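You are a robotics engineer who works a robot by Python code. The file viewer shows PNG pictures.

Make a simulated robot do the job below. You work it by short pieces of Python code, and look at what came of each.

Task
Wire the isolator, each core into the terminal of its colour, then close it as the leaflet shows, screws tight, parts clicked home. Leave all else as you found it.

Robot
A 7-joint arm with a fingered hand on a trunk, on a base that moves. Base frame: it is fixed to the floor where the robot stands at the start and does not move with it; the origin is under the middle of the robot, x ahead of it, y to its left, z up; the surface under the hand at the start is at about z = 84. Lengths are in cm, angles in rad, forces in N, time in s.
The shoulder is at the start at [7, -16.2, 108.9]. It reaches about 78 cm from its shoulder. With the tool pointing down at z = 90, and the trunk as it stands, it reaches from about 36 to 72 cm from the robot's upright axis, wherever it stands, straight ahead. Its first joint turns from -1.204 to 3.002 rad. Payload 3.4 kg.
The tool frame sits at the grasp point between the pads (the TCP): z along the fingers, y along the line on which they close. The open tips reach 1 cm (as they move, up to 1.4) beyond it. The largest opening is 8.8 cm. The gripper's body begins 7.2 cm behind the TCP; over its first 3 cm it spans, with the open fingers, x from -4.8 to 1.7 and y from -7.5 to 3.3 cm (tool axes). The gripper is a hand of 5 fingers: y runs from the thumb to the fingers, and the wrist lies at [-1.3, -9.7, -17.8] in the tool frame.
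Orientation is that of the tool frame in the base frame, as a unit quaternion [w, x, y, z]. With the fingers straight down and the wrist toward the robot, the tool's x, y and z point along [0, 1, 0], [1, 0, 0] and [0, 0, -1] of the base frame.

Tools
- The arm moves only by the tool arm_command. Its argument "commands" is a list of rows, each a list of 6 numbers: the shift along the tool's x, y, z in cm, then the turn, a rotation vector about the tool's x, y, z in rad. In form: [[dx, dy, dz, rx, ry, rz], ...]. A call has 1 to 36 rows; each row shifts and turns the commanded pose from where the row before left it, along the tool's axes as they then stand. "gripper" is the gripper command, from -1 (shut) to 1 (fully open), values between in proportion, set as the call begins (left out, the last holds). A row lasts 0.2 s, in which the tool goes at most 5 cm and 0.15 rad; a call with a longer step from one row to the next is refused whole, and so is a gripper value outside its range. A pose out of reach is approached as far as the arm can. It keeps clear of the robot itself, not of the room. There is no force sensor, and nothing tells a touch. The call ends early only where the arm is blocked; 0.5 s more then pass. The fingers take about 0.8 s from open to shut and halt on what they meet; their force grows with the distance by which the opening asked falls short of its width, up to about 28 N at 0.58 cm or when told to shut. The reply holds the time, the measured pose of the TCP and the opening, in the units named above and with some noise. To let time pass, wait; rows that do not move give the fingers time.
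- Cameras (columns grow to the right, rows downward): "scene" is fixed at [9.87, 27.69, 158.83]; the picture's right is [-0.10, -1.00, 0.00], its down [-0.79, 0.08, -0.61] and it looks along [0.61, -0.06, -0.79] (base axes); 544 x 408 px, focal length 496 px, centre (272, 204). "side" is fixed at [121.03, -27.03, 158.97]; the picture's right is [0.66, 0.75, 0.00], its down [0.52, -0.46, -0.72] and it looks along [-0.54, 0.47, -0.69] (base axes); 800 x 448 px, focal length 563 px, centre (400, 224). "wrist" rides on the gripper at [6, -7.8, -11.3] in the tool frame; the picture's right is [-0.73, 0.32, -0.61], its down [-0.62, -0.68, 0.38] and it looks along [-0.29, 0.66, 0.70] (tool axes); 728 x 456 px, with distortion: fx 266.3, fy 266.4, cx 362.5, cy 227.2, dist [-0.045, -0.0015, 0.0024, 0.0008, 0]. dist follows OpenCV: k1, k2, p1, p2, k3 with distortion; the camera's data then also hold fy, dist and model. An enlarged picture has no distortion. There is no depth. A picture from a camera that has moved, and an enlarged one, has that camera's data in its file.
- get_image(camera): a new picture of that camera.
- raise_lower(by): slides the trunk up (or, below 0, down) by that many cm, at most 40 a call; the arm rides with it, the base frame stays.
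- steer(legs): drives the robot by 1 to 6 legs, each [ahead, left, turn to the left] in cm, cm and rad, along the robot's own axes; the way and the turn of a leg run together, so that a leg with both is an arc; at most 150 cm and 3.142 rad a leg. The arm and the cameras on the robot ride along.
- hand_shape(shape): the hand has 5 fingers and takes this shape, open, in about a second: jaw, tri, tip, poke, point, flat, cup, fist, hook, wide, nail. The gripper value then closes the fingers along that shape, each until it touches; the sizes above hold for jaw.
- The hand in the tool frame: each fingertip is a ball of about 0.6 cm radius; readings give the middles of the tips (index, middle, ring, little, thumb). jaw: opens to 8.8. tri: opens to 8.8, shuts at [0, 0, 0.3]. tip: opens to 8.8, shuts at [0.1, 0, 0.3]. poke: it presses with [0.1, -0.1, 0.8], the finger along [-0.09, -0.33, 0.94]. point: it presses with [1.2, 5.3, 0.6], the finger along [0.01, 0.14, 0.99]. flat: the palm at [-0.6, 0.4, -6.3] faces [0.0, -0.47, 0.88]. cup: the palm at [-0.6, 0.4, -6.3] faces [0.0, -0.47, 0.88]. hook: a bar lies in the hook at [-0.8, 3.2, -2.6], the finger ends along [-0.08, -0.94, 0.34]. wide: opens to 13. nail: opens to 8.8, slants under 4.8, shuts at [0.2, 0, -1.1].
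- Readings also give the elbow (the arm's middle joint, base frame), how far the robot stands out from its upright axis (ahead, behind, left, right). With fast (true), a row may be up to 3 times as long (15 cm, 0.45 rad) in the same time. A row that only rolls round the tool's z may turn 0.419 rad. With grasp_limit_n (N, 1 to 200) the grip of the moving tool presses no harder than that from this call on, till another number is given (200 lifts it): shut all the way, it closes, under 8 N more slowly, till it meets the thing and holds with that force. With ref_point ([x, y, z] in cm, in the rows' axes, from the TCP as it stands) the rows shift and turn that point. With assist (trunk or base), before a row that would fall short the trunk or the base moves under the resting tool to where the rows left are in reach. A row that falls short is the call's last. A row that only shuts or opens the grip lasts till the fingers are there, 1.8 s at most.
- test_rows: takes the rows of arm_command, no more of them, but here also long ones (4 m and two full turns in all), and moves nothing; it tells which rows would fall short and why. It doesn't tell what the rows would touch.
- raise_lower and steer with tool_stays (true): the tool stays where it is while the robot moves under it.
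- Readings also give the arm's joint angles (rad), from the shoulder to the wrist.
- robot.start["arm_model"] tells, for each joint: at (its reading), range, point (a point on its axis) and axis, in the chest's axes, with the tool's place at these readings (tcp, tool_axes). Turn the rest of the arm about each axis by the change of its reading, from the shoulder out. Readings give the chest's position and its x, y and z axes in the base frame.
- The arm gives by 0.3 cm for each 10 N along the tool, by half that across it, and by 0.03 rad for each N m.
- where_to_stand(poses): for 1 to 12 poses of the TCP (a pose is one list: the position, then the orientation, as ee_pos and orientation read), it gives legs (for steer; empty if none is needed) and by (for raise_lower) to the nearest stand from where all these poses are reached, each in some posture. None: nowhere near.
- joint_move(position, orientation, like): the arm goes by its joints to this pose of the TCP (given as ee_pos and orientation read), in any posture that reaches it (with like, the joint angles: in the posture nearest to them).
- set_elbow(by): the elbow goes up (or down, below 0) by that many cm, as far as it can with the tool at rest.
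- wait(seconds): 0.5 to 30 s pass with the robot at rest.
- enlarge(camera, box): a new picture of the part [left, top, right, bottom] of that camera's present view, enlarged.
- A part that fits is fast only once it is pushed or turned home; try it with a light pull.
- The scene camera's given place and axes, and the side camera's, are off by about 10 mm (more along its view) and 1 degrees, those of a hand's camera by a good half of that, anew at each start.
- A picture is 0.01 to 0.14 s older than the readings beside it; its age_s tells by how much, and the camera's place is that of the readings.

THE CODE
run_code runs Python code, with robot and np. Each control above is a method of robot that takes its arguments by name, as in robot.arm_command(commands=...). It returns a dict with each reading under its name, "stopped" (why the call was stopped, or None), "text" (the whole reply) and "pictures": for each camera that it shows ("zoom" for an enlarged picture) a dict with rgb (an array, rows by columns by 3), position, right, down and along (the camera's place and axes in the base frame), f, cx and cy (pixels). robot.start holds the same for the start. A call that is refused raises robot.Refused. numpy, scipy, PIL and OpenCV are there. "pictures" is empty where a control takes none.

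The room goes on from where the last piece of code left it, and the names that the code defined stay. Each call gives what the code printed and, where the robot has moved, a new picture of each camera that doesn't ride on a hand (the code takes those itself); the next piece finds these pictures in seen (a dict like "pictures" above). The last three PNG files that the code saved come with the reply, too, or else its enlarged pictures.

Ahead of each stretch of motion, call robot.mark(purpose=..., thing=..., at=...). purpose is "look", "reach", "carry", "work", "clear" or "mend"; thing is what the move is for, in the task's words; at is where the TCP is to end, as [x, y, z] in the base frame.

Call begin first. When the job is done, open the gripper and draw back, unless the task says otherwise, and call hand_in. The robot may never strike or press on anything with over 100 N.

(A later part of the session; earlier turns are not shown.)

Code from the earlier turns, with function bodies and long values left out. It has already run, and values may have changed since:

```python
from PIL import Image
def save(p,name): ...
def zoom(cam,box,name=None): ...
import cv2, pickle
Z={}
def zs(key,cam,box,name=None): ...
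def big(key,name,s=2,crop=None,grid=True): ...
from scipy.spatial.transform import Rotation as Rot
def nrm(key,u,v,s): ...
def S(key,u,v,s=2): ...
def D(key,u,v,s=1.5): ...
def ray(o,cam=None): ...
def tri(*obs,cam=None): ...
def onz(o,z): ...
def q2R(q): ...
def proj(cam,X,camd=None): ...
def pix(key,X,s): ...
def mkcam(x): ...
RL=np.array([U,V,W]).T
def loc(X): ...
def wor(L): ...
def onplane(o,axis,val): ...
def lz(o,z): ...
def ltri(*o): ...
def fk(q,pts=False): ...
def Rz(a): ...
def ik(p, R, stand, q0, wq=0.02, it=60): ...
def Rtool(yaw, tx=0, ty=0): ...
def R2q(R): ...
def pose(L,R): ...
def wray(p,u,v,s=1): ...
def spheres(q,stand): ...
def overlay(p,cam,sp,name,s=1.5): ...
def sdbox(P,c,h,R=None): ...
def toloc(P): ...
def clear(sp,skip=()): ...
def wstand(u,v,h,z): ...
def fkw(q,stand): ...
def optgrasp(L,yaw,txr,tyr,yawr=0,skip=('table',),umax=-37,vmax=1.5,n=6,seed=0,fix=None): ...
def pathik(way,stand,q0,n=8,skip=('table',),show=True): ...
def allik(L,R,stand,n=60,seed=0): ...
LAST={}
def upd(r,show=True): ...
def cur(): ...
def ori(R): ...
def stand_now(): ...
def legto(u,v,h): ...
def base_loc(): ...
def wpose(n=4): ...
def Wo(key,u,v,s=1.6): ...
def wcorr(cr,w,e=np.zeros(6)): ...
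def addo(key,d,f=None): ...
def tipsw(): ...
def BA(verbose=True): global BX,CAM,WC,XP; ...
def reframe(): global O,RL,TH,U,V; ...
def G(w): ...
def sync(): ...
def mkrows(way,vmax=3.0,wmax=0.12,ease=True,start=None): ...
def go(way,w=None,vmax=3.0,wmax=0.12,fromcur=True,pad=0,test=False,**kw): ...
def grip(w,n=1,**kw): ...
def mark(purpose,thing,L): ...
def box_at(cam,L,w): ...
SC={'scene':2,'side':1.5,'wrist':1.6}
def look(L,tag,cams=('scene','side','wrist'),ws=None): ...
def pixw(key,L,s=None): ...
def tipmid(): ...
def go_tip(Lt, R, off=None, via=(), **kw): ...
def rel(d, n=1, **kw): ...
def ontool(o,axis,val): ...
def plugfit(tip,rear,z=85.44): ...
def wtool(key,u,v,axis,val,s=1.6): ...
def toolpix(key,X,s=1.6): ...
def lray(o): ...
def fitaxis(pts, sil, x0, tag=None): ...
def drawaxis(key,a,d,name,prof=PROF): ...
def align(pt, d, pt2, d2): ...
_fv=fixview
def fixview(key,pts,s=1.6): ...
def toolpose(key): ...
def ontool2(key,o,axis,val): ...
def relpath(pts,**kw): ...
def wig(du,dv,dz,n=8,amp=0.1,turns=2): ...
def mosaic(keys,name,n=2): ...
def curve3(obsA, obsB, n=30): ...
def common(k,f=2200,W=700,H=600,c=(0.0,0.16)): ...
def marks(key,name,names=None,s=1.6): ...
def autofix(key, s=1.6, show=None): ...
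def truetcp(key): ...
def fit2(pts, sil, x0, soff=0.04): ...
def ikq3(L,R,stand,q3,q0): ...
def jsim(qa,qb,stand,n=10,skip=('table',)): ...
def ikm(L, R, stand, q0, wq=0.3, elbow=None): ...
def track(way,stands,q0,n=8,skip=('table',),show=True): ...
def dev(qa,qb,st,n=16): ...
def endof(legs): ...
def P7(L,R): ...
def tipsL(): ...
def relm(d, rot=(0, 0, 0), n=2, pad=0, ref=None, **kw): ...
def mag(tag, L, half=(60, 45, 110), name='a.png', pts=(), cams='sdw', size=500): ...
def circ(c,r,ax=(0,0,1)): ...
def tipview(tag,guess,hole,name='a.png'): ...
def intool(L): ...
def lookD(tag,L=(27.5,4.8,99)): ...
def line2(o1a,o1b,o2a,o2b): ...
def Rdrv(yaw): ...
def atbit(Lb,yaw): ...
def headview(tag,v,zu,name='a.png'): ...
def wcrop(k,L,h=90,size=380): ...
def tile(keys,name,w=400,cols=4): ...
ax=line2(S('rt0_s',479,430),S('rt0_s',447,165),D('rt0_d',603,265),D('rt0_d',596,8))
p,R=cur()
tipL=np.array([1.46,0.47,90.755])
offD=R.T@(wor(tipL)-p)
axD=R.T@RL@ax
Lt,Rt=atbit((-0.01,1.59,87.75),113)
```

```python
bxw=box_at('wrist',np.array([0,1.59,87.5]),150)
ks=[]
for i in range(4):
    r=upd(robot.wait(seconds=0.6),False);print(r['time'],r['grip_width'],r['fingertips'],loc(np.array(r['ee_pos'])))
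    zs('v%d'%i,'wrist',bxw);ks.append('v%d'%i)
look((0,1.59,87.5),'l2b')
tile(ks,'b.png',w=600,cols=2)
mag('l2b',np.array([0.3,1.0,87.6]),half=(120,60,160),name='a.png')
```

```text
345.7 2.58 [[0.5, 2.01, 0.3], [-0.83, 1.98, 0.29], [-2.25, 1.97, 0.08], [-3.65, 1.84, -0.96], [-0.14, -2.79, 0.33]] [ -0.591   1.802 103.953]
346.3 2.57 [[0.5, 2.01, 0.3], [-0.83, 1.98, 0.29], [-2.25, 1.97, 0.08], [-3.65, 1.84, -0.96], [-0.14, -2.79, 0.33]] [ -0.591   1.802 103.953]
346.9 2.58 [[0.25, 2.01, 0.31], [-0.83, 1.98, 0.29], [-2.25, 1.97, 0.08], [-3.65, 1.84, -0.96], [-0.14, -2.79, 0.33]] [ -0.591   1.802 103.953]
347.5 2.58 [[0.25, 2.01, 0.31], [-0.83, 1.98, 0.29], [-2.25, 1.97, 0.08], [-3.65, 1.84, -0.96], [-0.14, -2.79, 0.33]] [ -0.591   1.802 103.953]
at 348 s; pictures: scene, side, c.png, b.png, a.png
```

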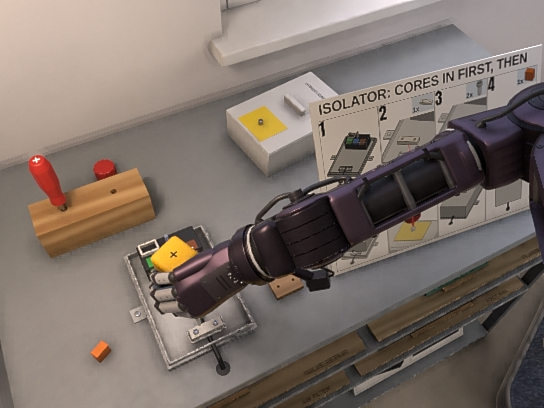

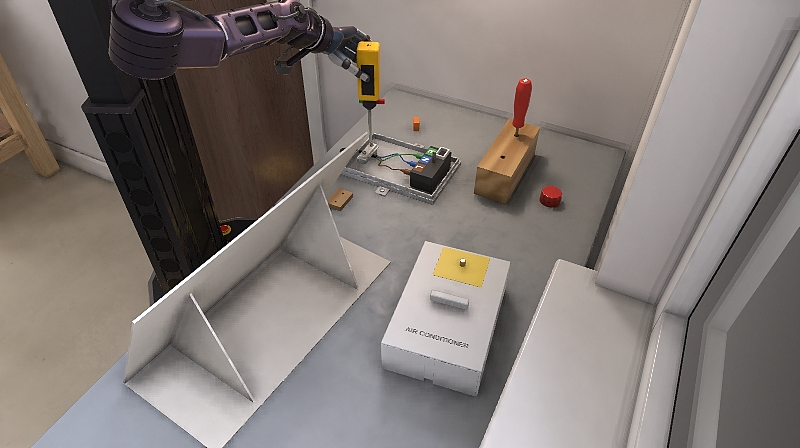

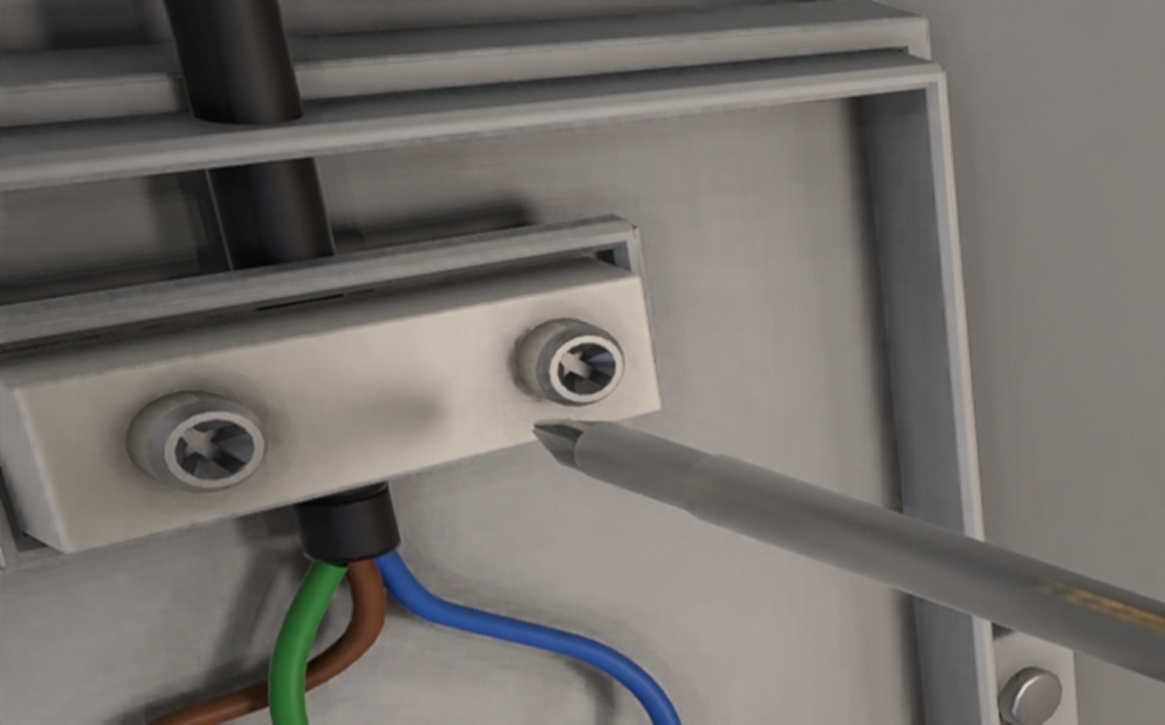

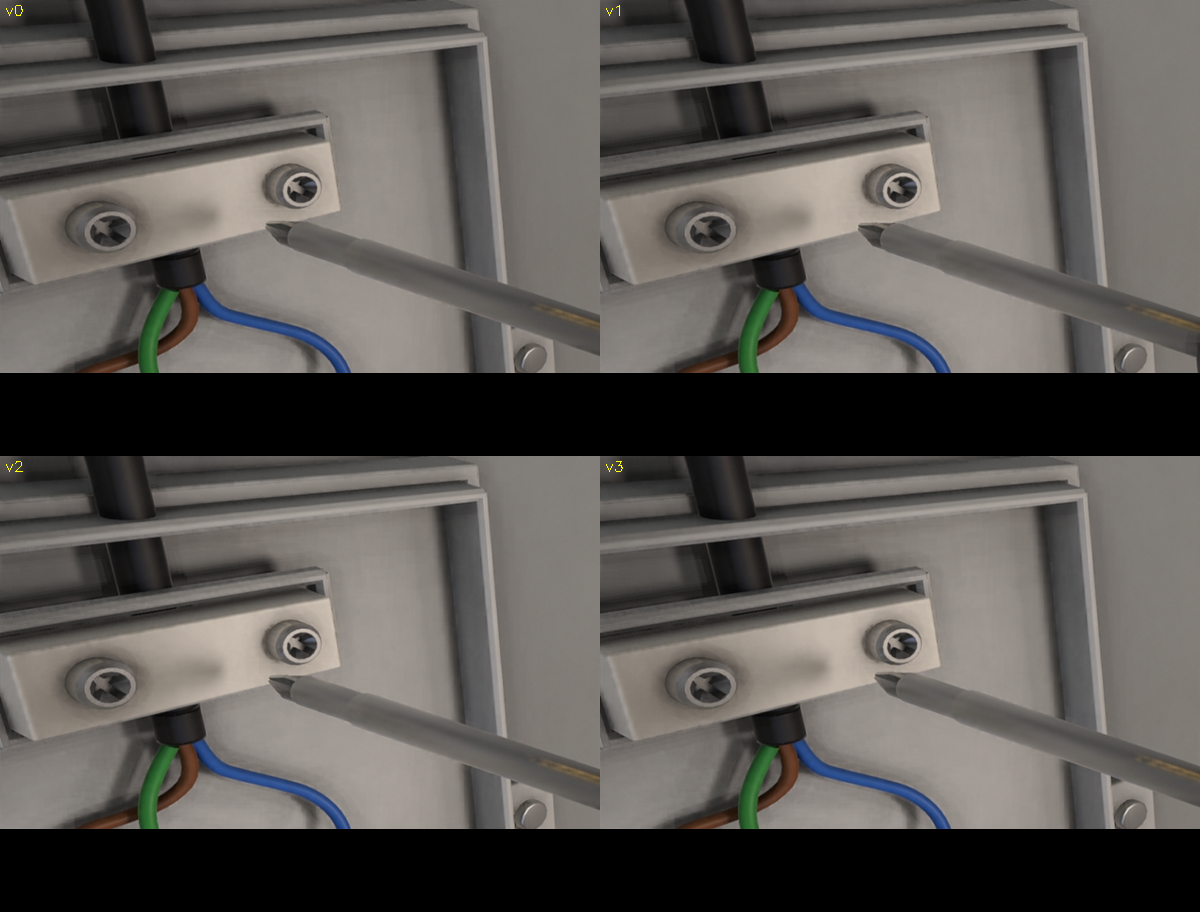

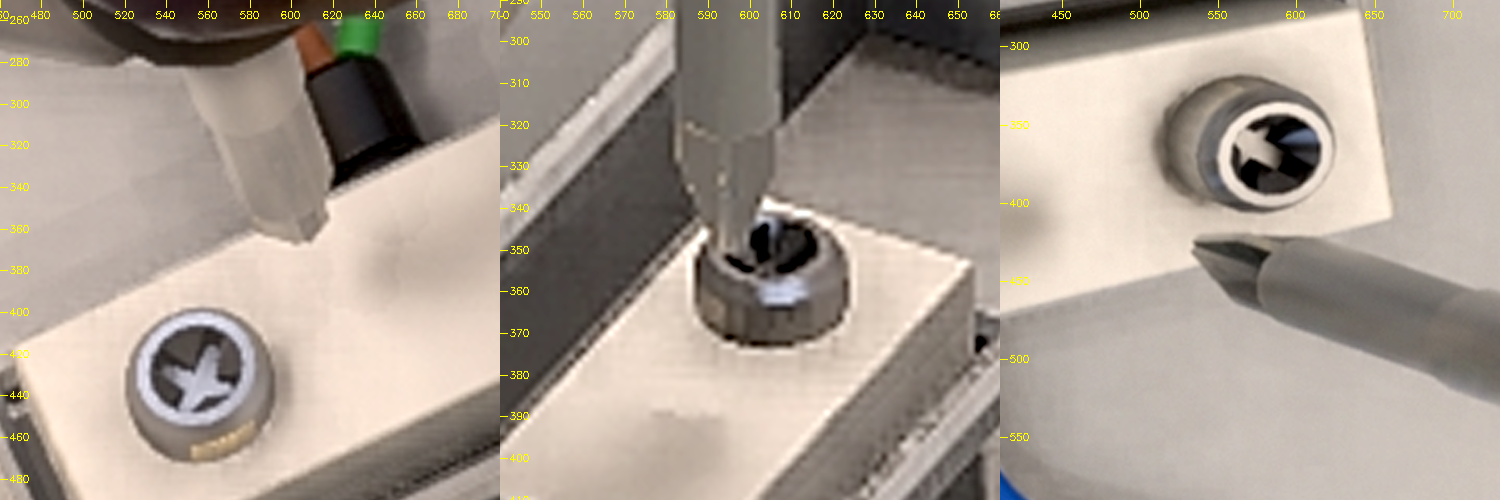

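```python
print(ltri(S('l2b_s',606,360),D('l2b_d',597,350)))
XP['sL']=wor([-0.01,1.595,87.17]);XP['sR']=wor([-0.01,-1.605,87.17])
_fv('l2b_w',{'sL':(586,369),'sR':(213,447)},1.6)
tipL,e=ltri(S('l2b_s',606,360),D('l2b_d',597,350),Wo('l2b_w',535,427));print(tipL,e)
big('l2b_d','b.png',1.5);big('l2b_s','a.png',2)
p,R=cur();print(R.T@(wor(tipL)-p))
```

```text
(array([ 0.274,  0.714, 87.808]), np.float64(0.015))
view fix [0.059 0.032 0.041] res [-0.  -0.8  0.3  1. ]
[ 0.262  0.71  87.788] 0.035
[11.975  0.503 10.935]
at 348 s; pictures: b.png, a.png
```

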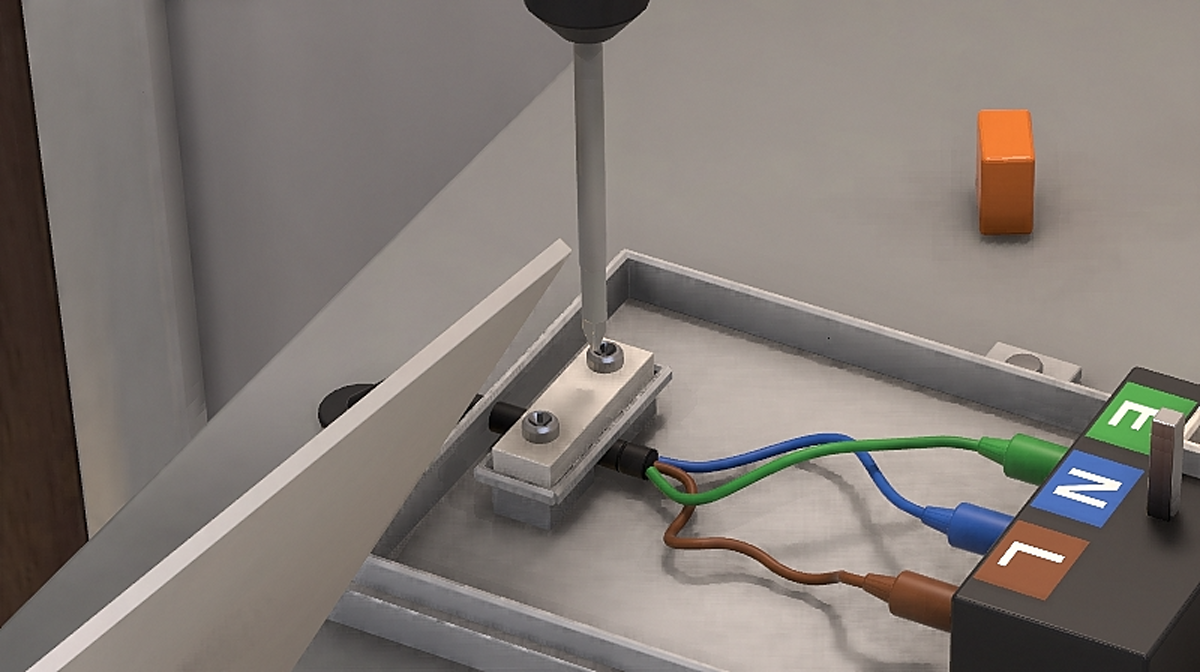

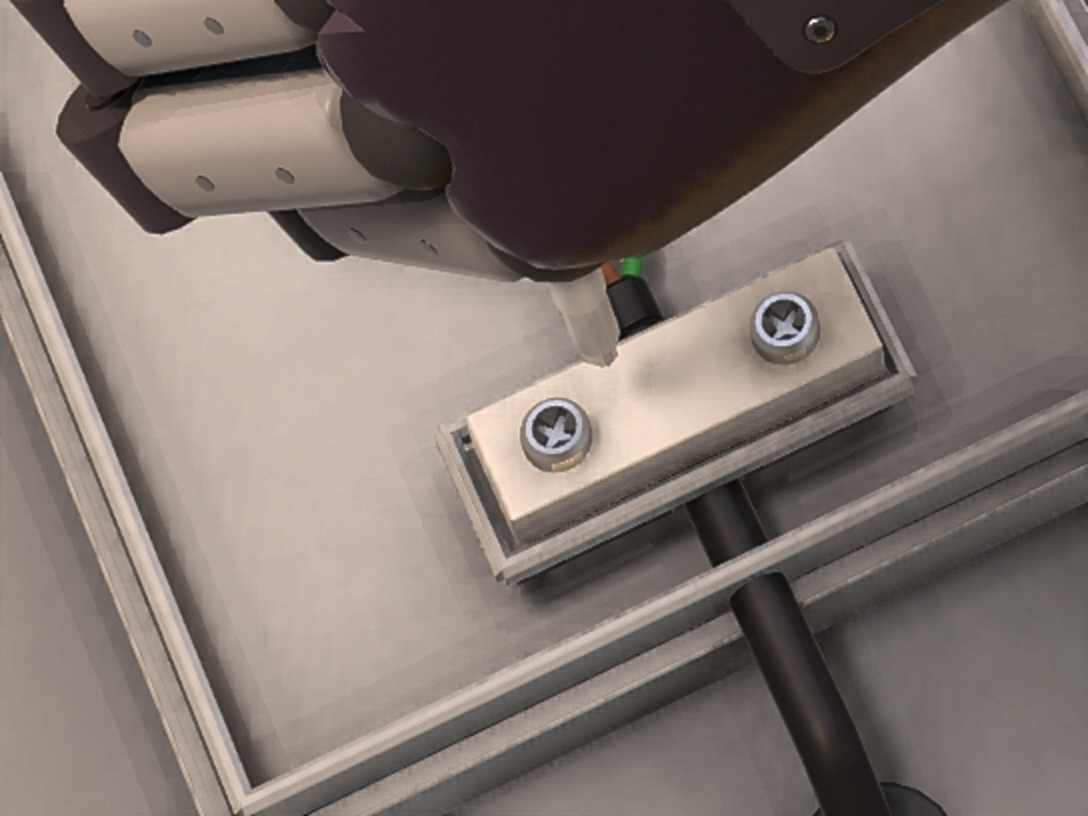

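```python
ax=line2(Wo('l2b_w',578,446),Wo('l2b_w',1160,634),D('l2b_d',594.5,320),D('l2b_d',588.5,48));print(ax)
offD=R.T@(wor(tipL)-p);axD=R.T@RL@ax;print(offD,axD)
Lt,Rt=atbit((-0.01,1.595,87.55),113);print(Lt,ori(Rt),loc(p),ori(R))
rv=RL.T@Rot.from_matrix(Rt@R.T).as_rotvec();print(np.degrees(rv))
relm(np.array([-0.01,1.595,87.6])-tipL,rot=np.degrees(rv),n=4,pad=8,ref=tipL)
look((0,1.59,87.5),'l2c');mag('l2c',np.array([0,1.59,87.5]),half=(100,50,140),name='a.png')
```

```text
[ 0.026 -0.072 -0.997]
[11.975  0.503 10.935] [0.755 0.037 0.655]
[ -0.433   1.526 103.769] [113.    2.1 -49.1] [ -0.591   1.802 103.953] [113.    6.5 -48.9]
[4.105 1.52  0.036]
t 350.0 stop None L [ -0.436   1.544 103.863] ori [113.    2.4 -49. ] grip 2.58 q [ 1.18  1.27 -1.61  2.25  0.62 -0.43 -0.4 ] elb [-14. -37. 124.]
at 350 s; pictures: scene, side, b.png, c.png, a.png
```

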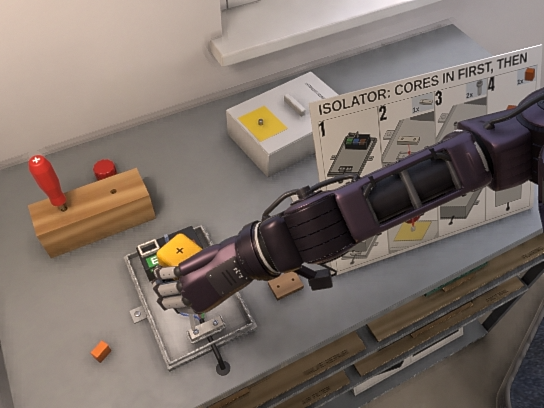

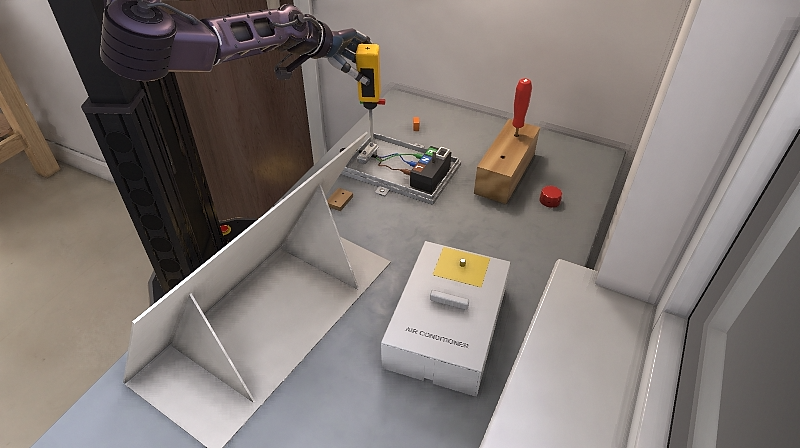

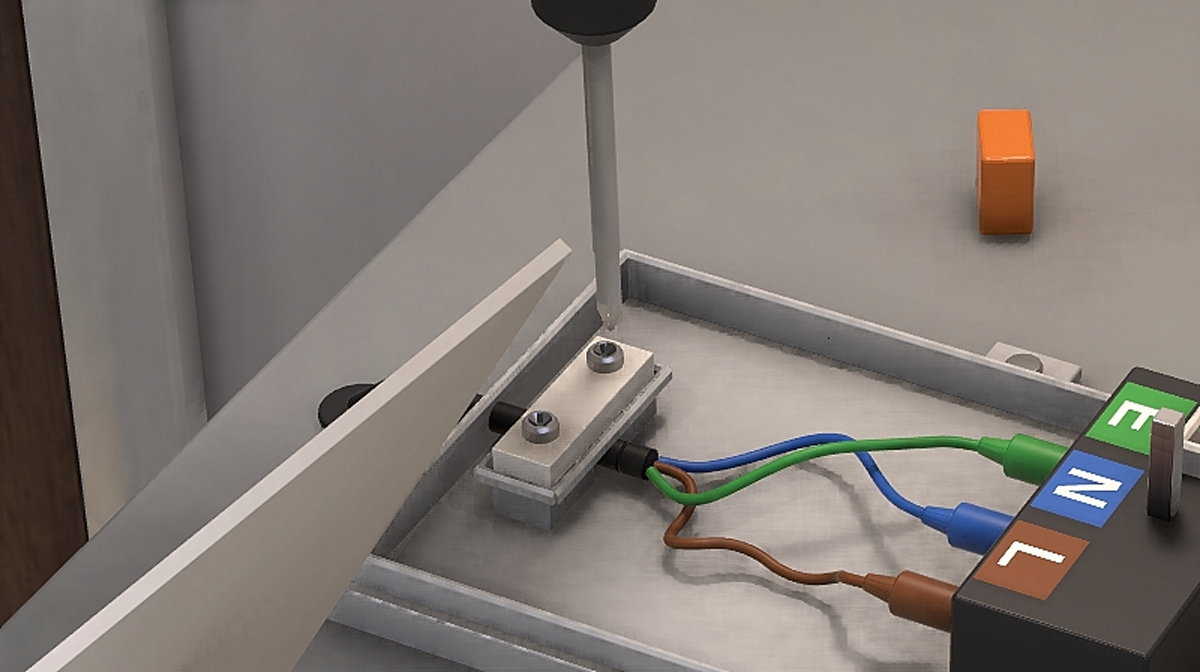

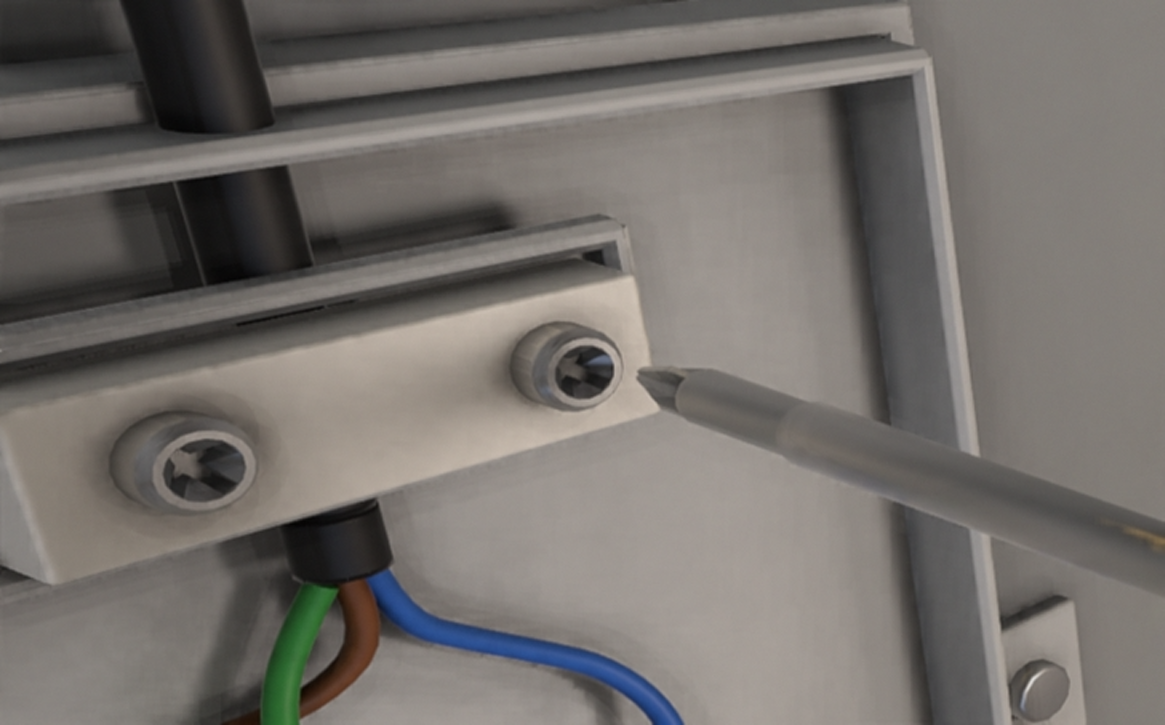

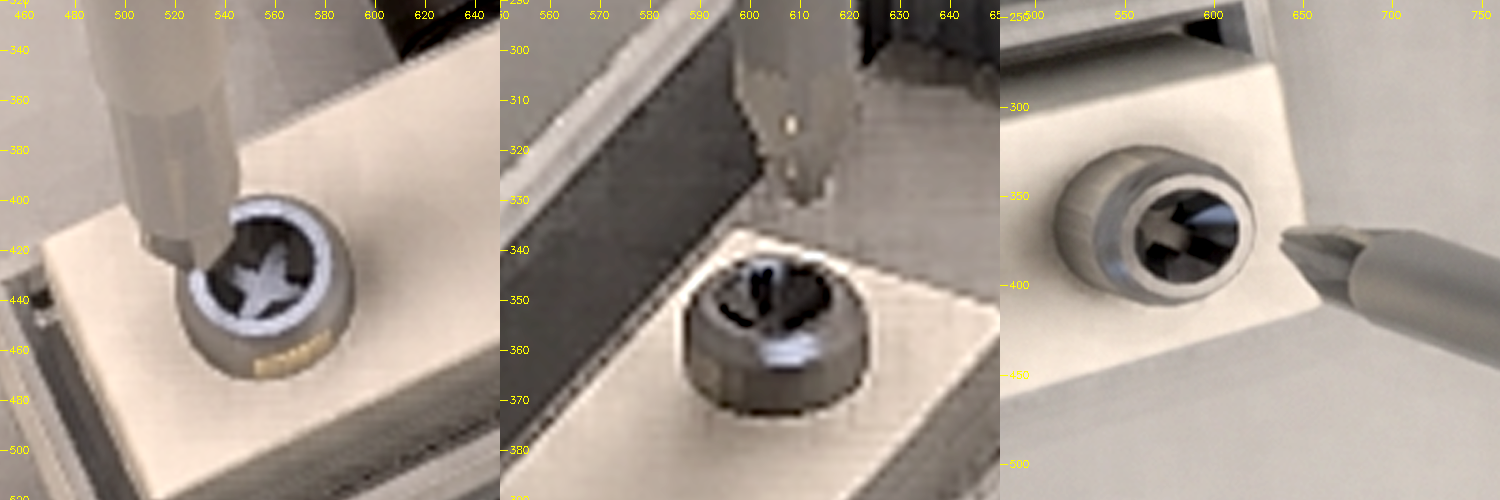

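```python
_fv('l2c_w',{'sL':(586,372),'sR':(202,467)},1.6)
tipL,e=ltri(S('l2c_s',529,424),D('l2c_d',610.5,330),Wo('l2c_w',639,375));print(tipL,e)
zs('v0','wrist',box_at('wrist',np.array([0,1.59,87.5]),150));big('v0','a.png',1.6)
```

```text
view fix [0.04  0.062 0.041] res [-0.5 -1.1  0.7  1.1]
[ 0.018  1.874 87.566] 0.023
at 350 s; pictures: a.png
```

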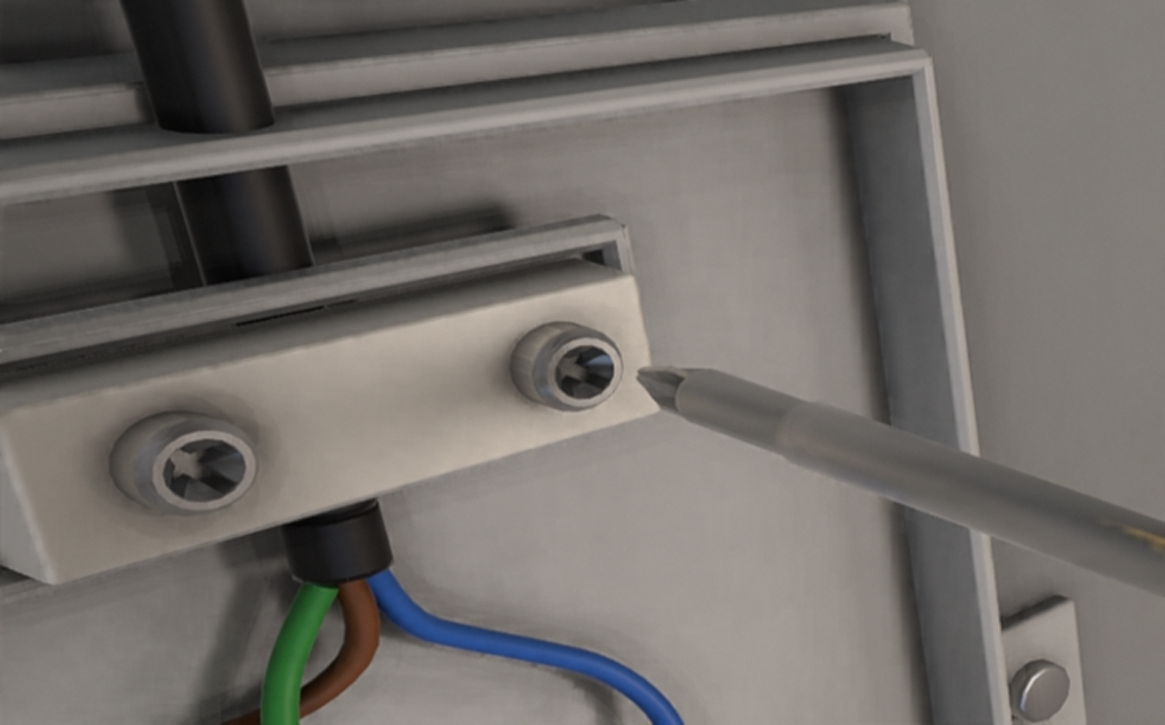

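```python
relpath([[-0.02,-0.26,-0.15],[-0.02,-0.28,-0.45],[-0.02,-0.28,-0.75]])
look((0,1.59,87.5),'l2d');mag('l2d',np.array([0,1.59,87.3]),half=(100,50,140),name='a.png')
```

```text
t 351.1 stop None L [ -0.509   1.261 103.163] ori [113.    2.2 -49. ] grip 2.58 q [ 1.16  1.28 -1.6   2.24  0.58 -0.41 -0.39] elb [-14. -36. 124.]
at 351 s; pictures: scene, side, b.png, c.png, a.png
```

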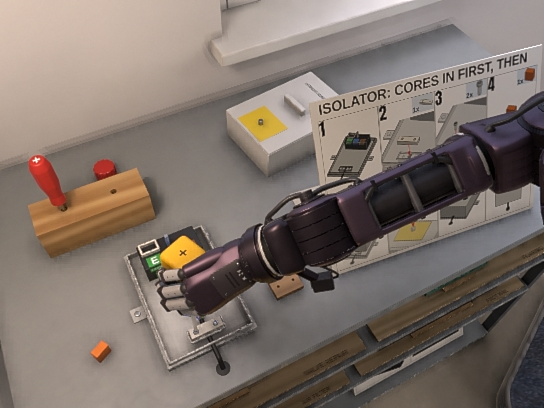

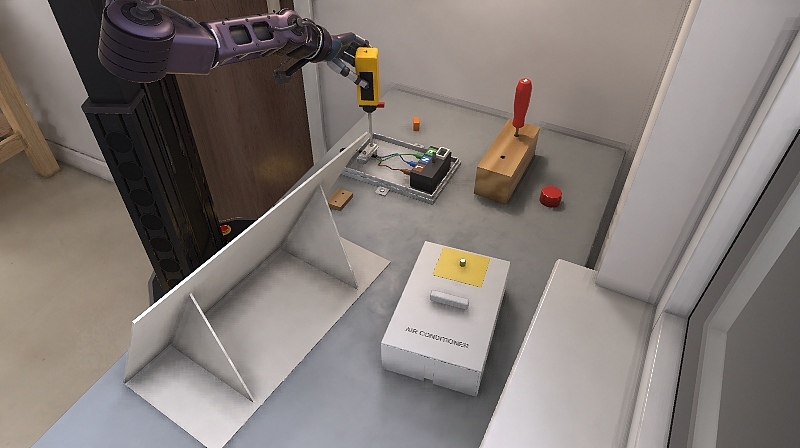

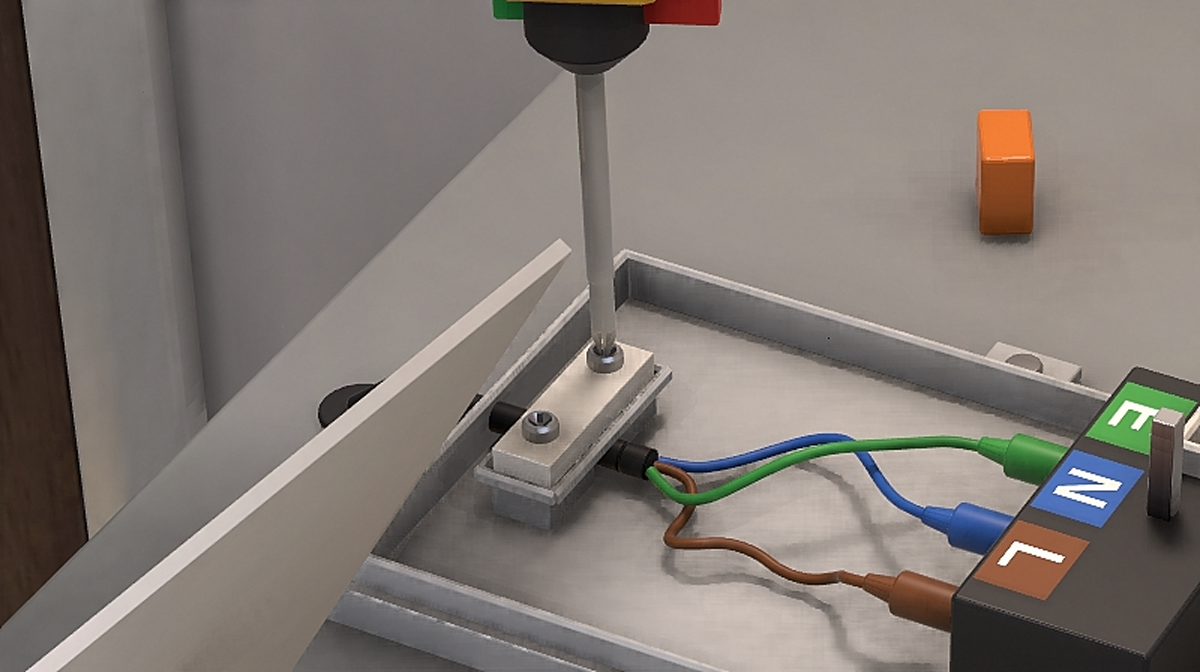

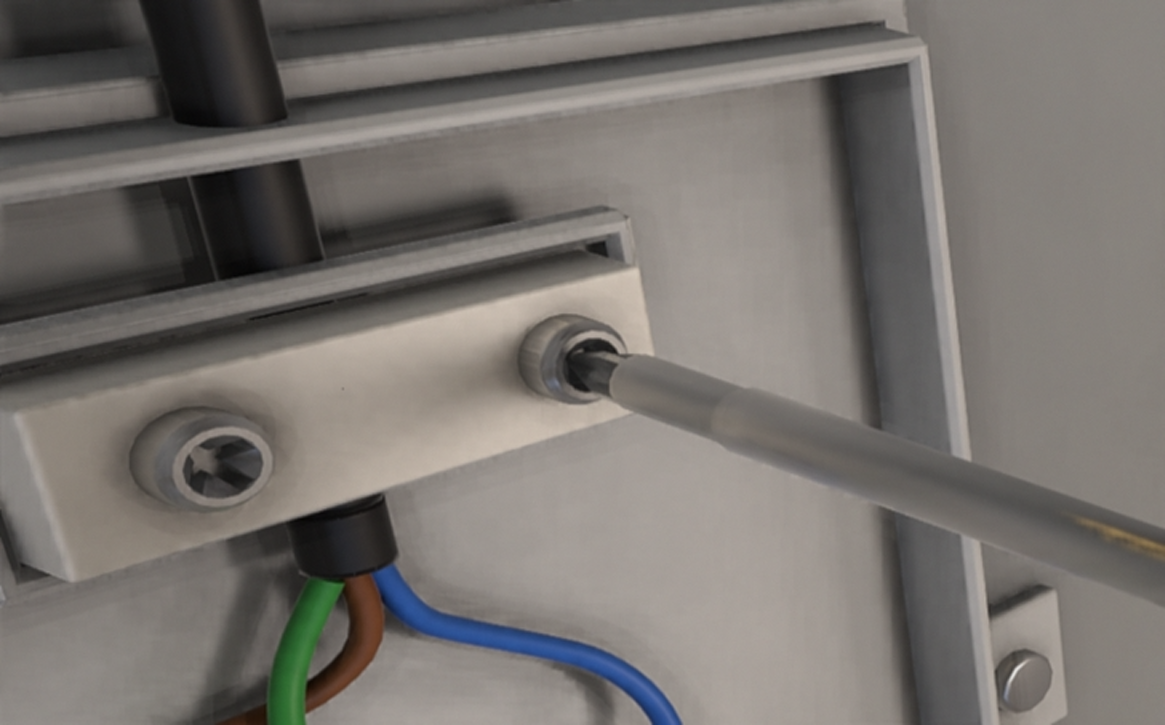

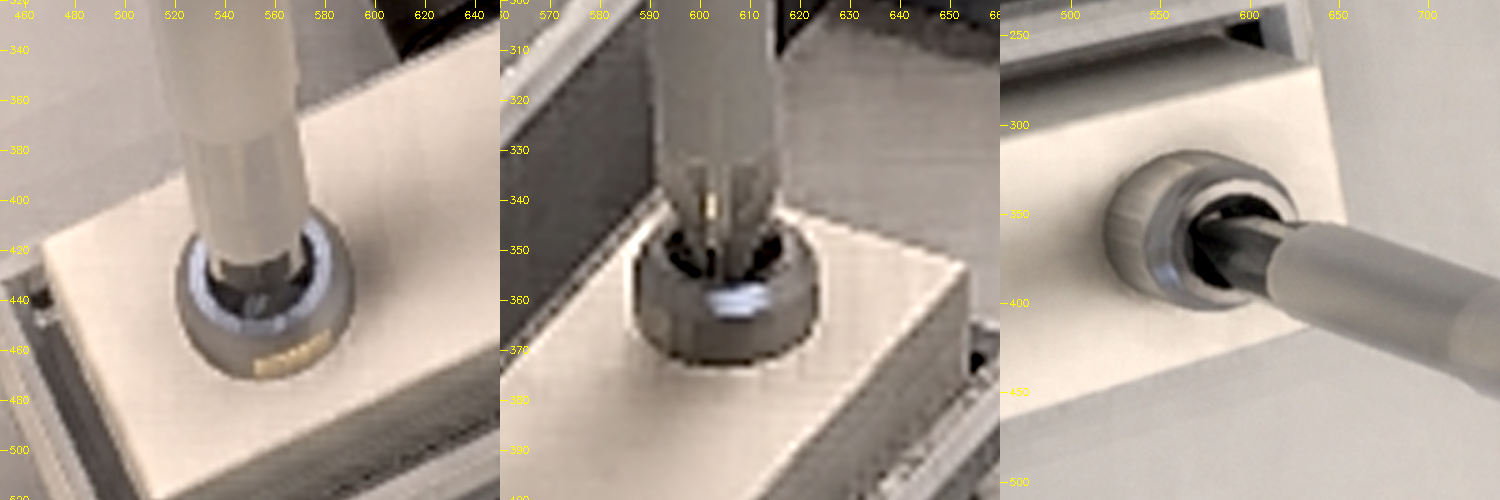

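```python
bxw=box_at('wrist',np.array([0,1.59,87.3]),122);bxs=box_at('scene',np.array([0,1.59,87.3]),92)
relpath([[0,0,-0.25],[0,0,-0.5],[0,0,-0.75]])
ims=[];ims2=[]
for i in range(3):
    zs('v%d'%i,'wrist',bxw);ims.append(wcrop('v%d'%i,np.array([0,1.59,87.3]),h=120))
    r=upd(robot.wait(seconds=0.5),False);print(r['time'],r['grip_width'],r['fingertips'],loc(np.array(r['ee_pos'])),ori(cur()[1]))
look((0,1.59,87.5),'l2e');mag('l2e',np.array([0,1.59,87.3]),half=(100,50,140),name='a.png')
Image.fromarray(np.hstack(ims)).save('c.png')
```

```text
t 352.1 stop None L [ -0.674   1.49  102.903] ori [113.6   1.9 -49.7] grip 2.62 q [ 1.14  1.27 -1.6   2.23  0.56 -0.39 -0.38] elb [-14. -37. 124.]
353.2 2.63 [[0.28, 1.91, 0.3], [-0.92, 2.07, 0.19], [-2.35, 2.0, -0.01], [-3.73, 1.91, -1.0], [-0.22, -2.87, 0.27]] [ -0.724   1.37  102.853] [113.2   1.9 -49.7]
354.4 2.63 [[0.28, 1.91, 0.3], [-0.92, 2.07, 0.19], [-2.35, 2.0, -0.01], [-3.73, 1.91, -1.0], [-0.26, -2.9, 0.26]] [ -0.712   1.452 102.983] [113.3   2.1 -49.6]
355.5 2.83 [[0.28, 1.91, 0.3], [-0.88, 1.93, 0.22], [-2.26, 1.9, 0.0], [-3.83, 1.76, -0.98], [-0.2, -2.94, 0.2]] [ -0.686   1.463 102.973] [113.5   2.2 -49.7]
at 358 s; pictures: scene, side, b.png, a.png, c.png
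```

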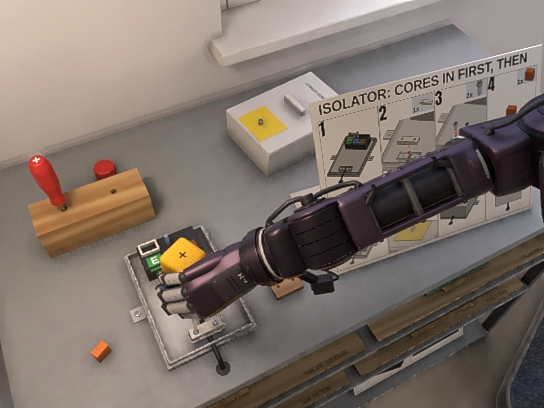

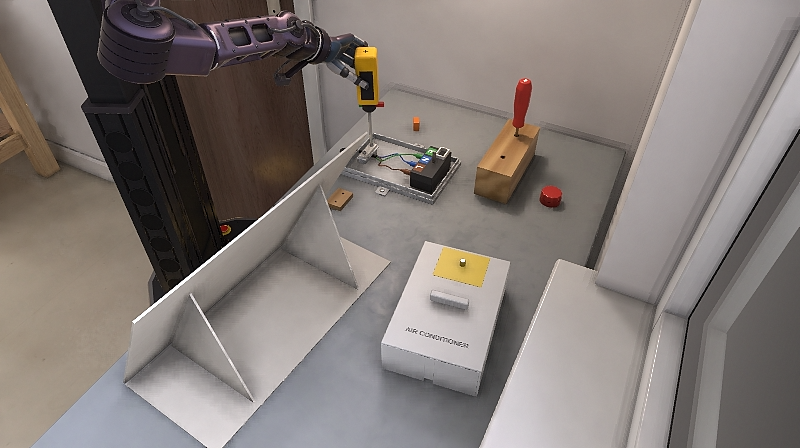

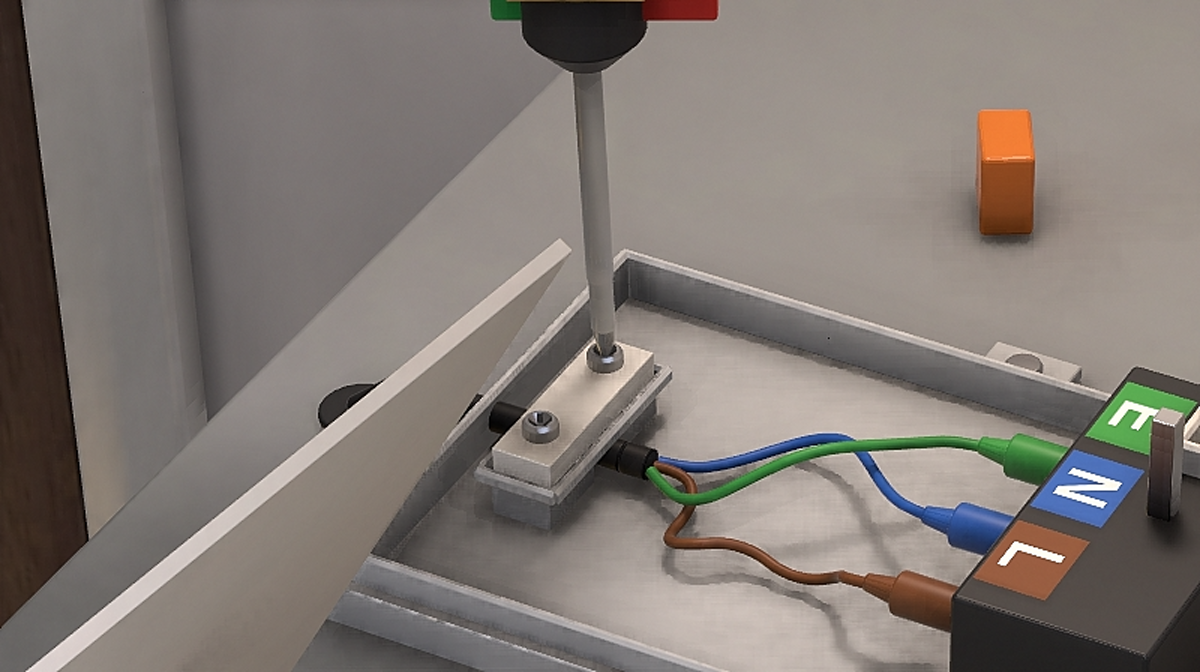

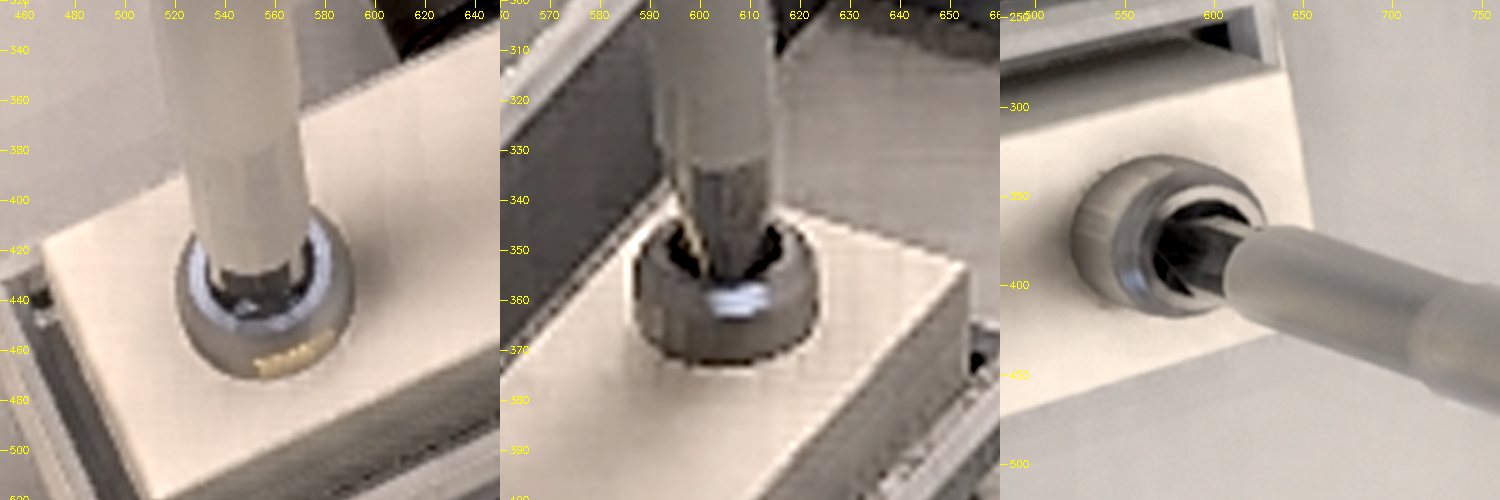

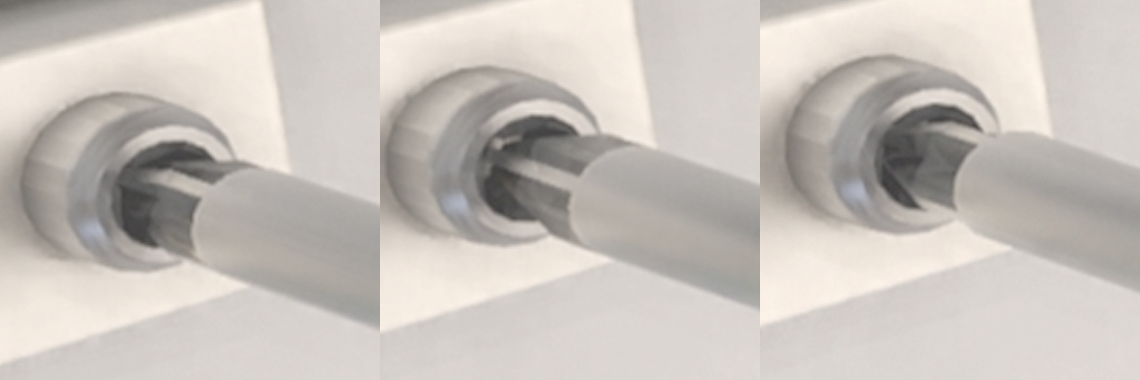

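```python
relpath([[0.05,0.03,-0.3],[0.1,0.06,-0.55]])
ims=[];ims2=[]
def crop(k,L,h,size=380):
    s=SC[Z[k]['cam']];u,v=pixw(k,L);im=np.asarray(Z[k]['rgb']).astype(np.uint8);m=size/(2*h)
    M=np.array([[s*m,0,(s/2-(u-h))*m],[0,s*m,(s/2-(v-h))*m]]);o=cv2.warpAffine(im,M,(size,size),flags=cv2.INTER_CUBIC).astype(float)
    return (np.clip(o/o.max(),0,1)**0.8*255).astype(np.uint8)
hL_=np.array([0,1.59,87.1])
for i in range(3):
    zs('v%d'%i,'wrist',bxw);ims.append(crop('v%d'%i,hL_,110))
    zs('vs%d'%i,'scene',bxs);ims2.append(crop('vs%d'%i,hL_,55))
    r=upd(robot.wait(seconds=0.5),False);print(r['time'],r['grip_width'],r['fingertips'],loc(np.array(r['ee_pos'])),ori(cur()[1]))
ims.append(crop('l2d_w',hL_,90));ims2.append(crop('l2d_s',hL_,55))
Image.fromarray(np.vstack([np.hstack(ims),np.hstack(ims2)])).save('c.png')
```

```text
t 361.2 stop None L [ -0.756   1.448 102.683] ori [113.3   2.1 -49.9] grip 2.81 q [ 1.12  1.27 -1.59  2.22  0.53 -0.39 -0.37] elb [-14. -36. 123.]
362.8 2.84 [[0.47, 1.9, 0.31], [-0.87, 2.0, 0.33], [-2.28, 2.04, 0.04], [-3.64, 1.87, -0.99], [-0.36, -2.88, 0.24]] [ -0.545   1.384 102.423] [113.3   2.1 -49.9]
364.3 2.84 [[0.45, 1.98, 0.33], [-0.87, 2.0, 0.33], [-2.28, 2.04, 0.04], [-3.64, 1.87, -0.99], [-0.36, -2.88, 0.24]] [ -0.65    1.47  102.433] [113.3   2.1 -49.9]
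365.8 2.84 [[0.45, 1.98, 0.33], [-0.87, 2.0, 0.33], [-2.33, 2.09, 0.02], [-3.64, 1.87, -0.99], [-0.32, -2.9, 0.17]] [ -0.628   1.472 102.413] [113.4   2.2 -49.7]
at 366 s; pictures: scene, side, c.png
```

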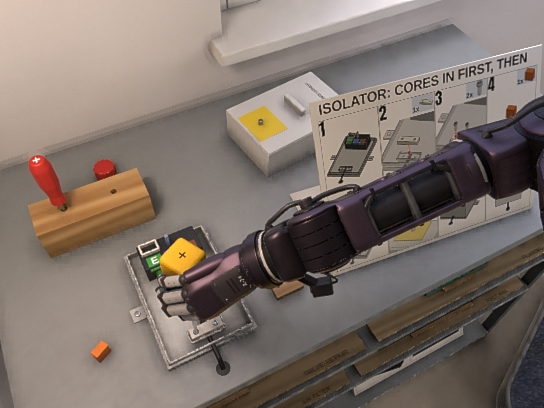

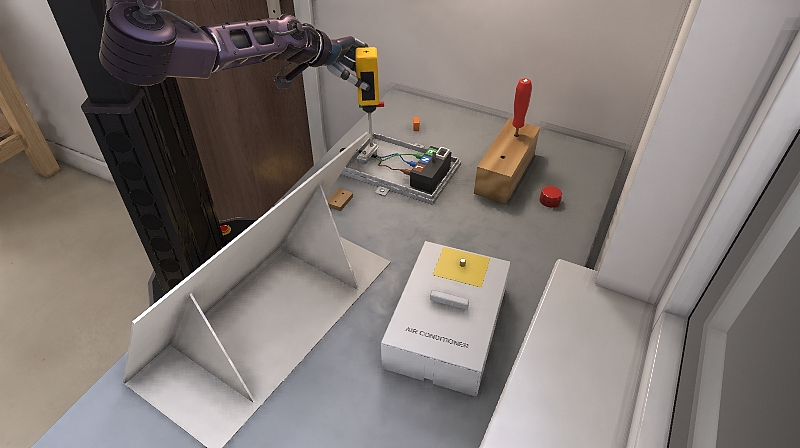

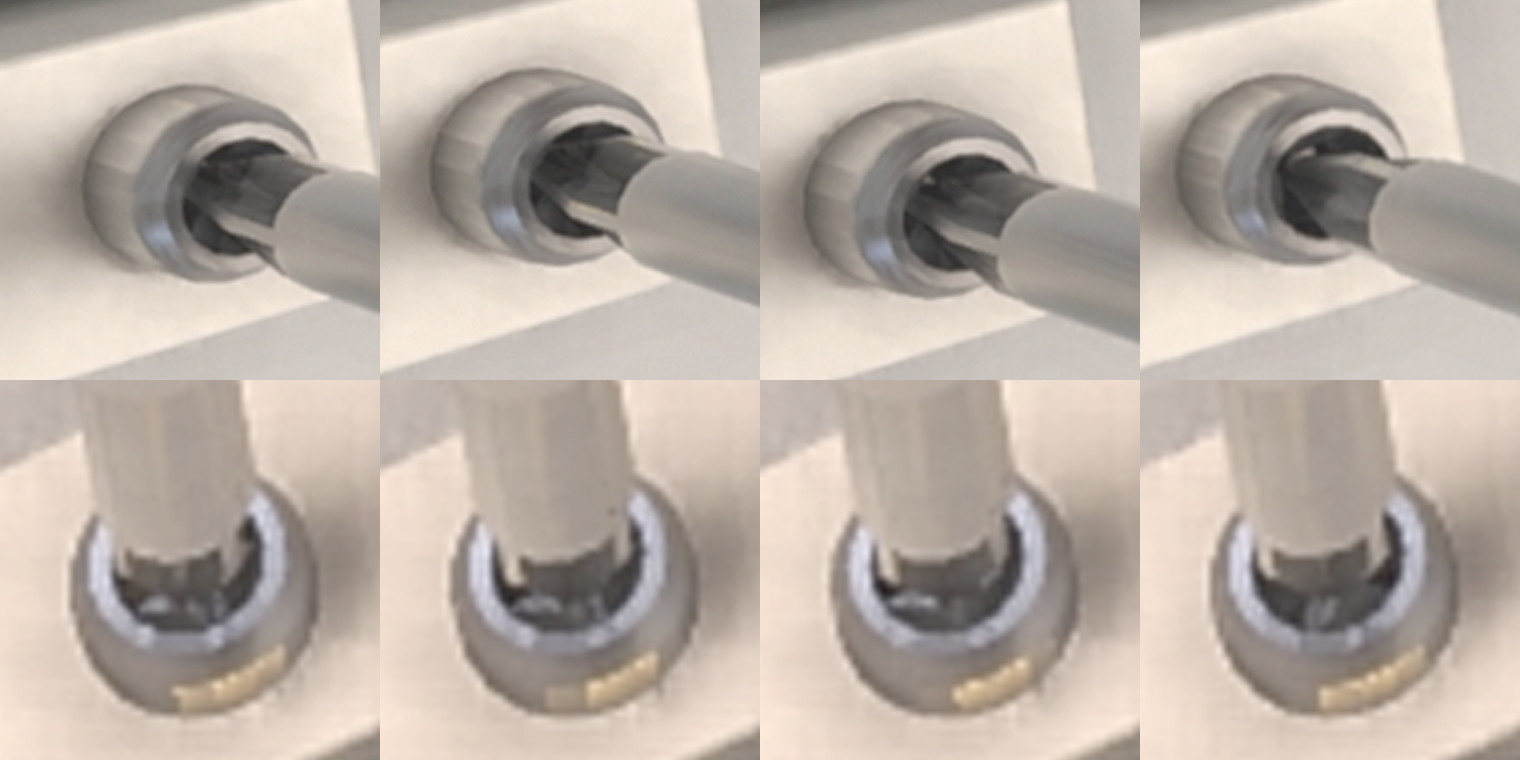

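```python
ims=[];ims2=[]
for i in range(5):
    zs('v%d'%i,'wrist',bxw);ims.append(crop('v%d'%i,hL_,110,300))
    zs('vs%d'%i,'scene',bxs);ims2.append(crop('vs%d'%i,hL_,45,300))
    print(Z['vs%d'%i].get('age_s'),loc(toolpose('v%d'%i)[0]))
r=upd(robot.wait(seconds=0.5))
Image.fromarray(np.vstack([np.hstack(ims),np.hstack(ims2)])).save('c.png')
```

```text
0.074 [ -0.711   1.529 102.485]
0.081 [ -0.699   1.537 102.459]
0.098 [ -0.552   1.413 102.315]
0.048 [ -0.656   1.492 102.192]
0.064 [ -0.69    1.473 102.183]
t 372.3 stop None L [ -0.703   1.34  102.193] ori [113.4   2.2 -49.4] grip 2.82 q [ 1.11  1.26 -1.59  2.22  0.53 -0.39 -0.37] elb [-14. -36. 123.]
at 373 s; pictures: scene, side, c.png
```

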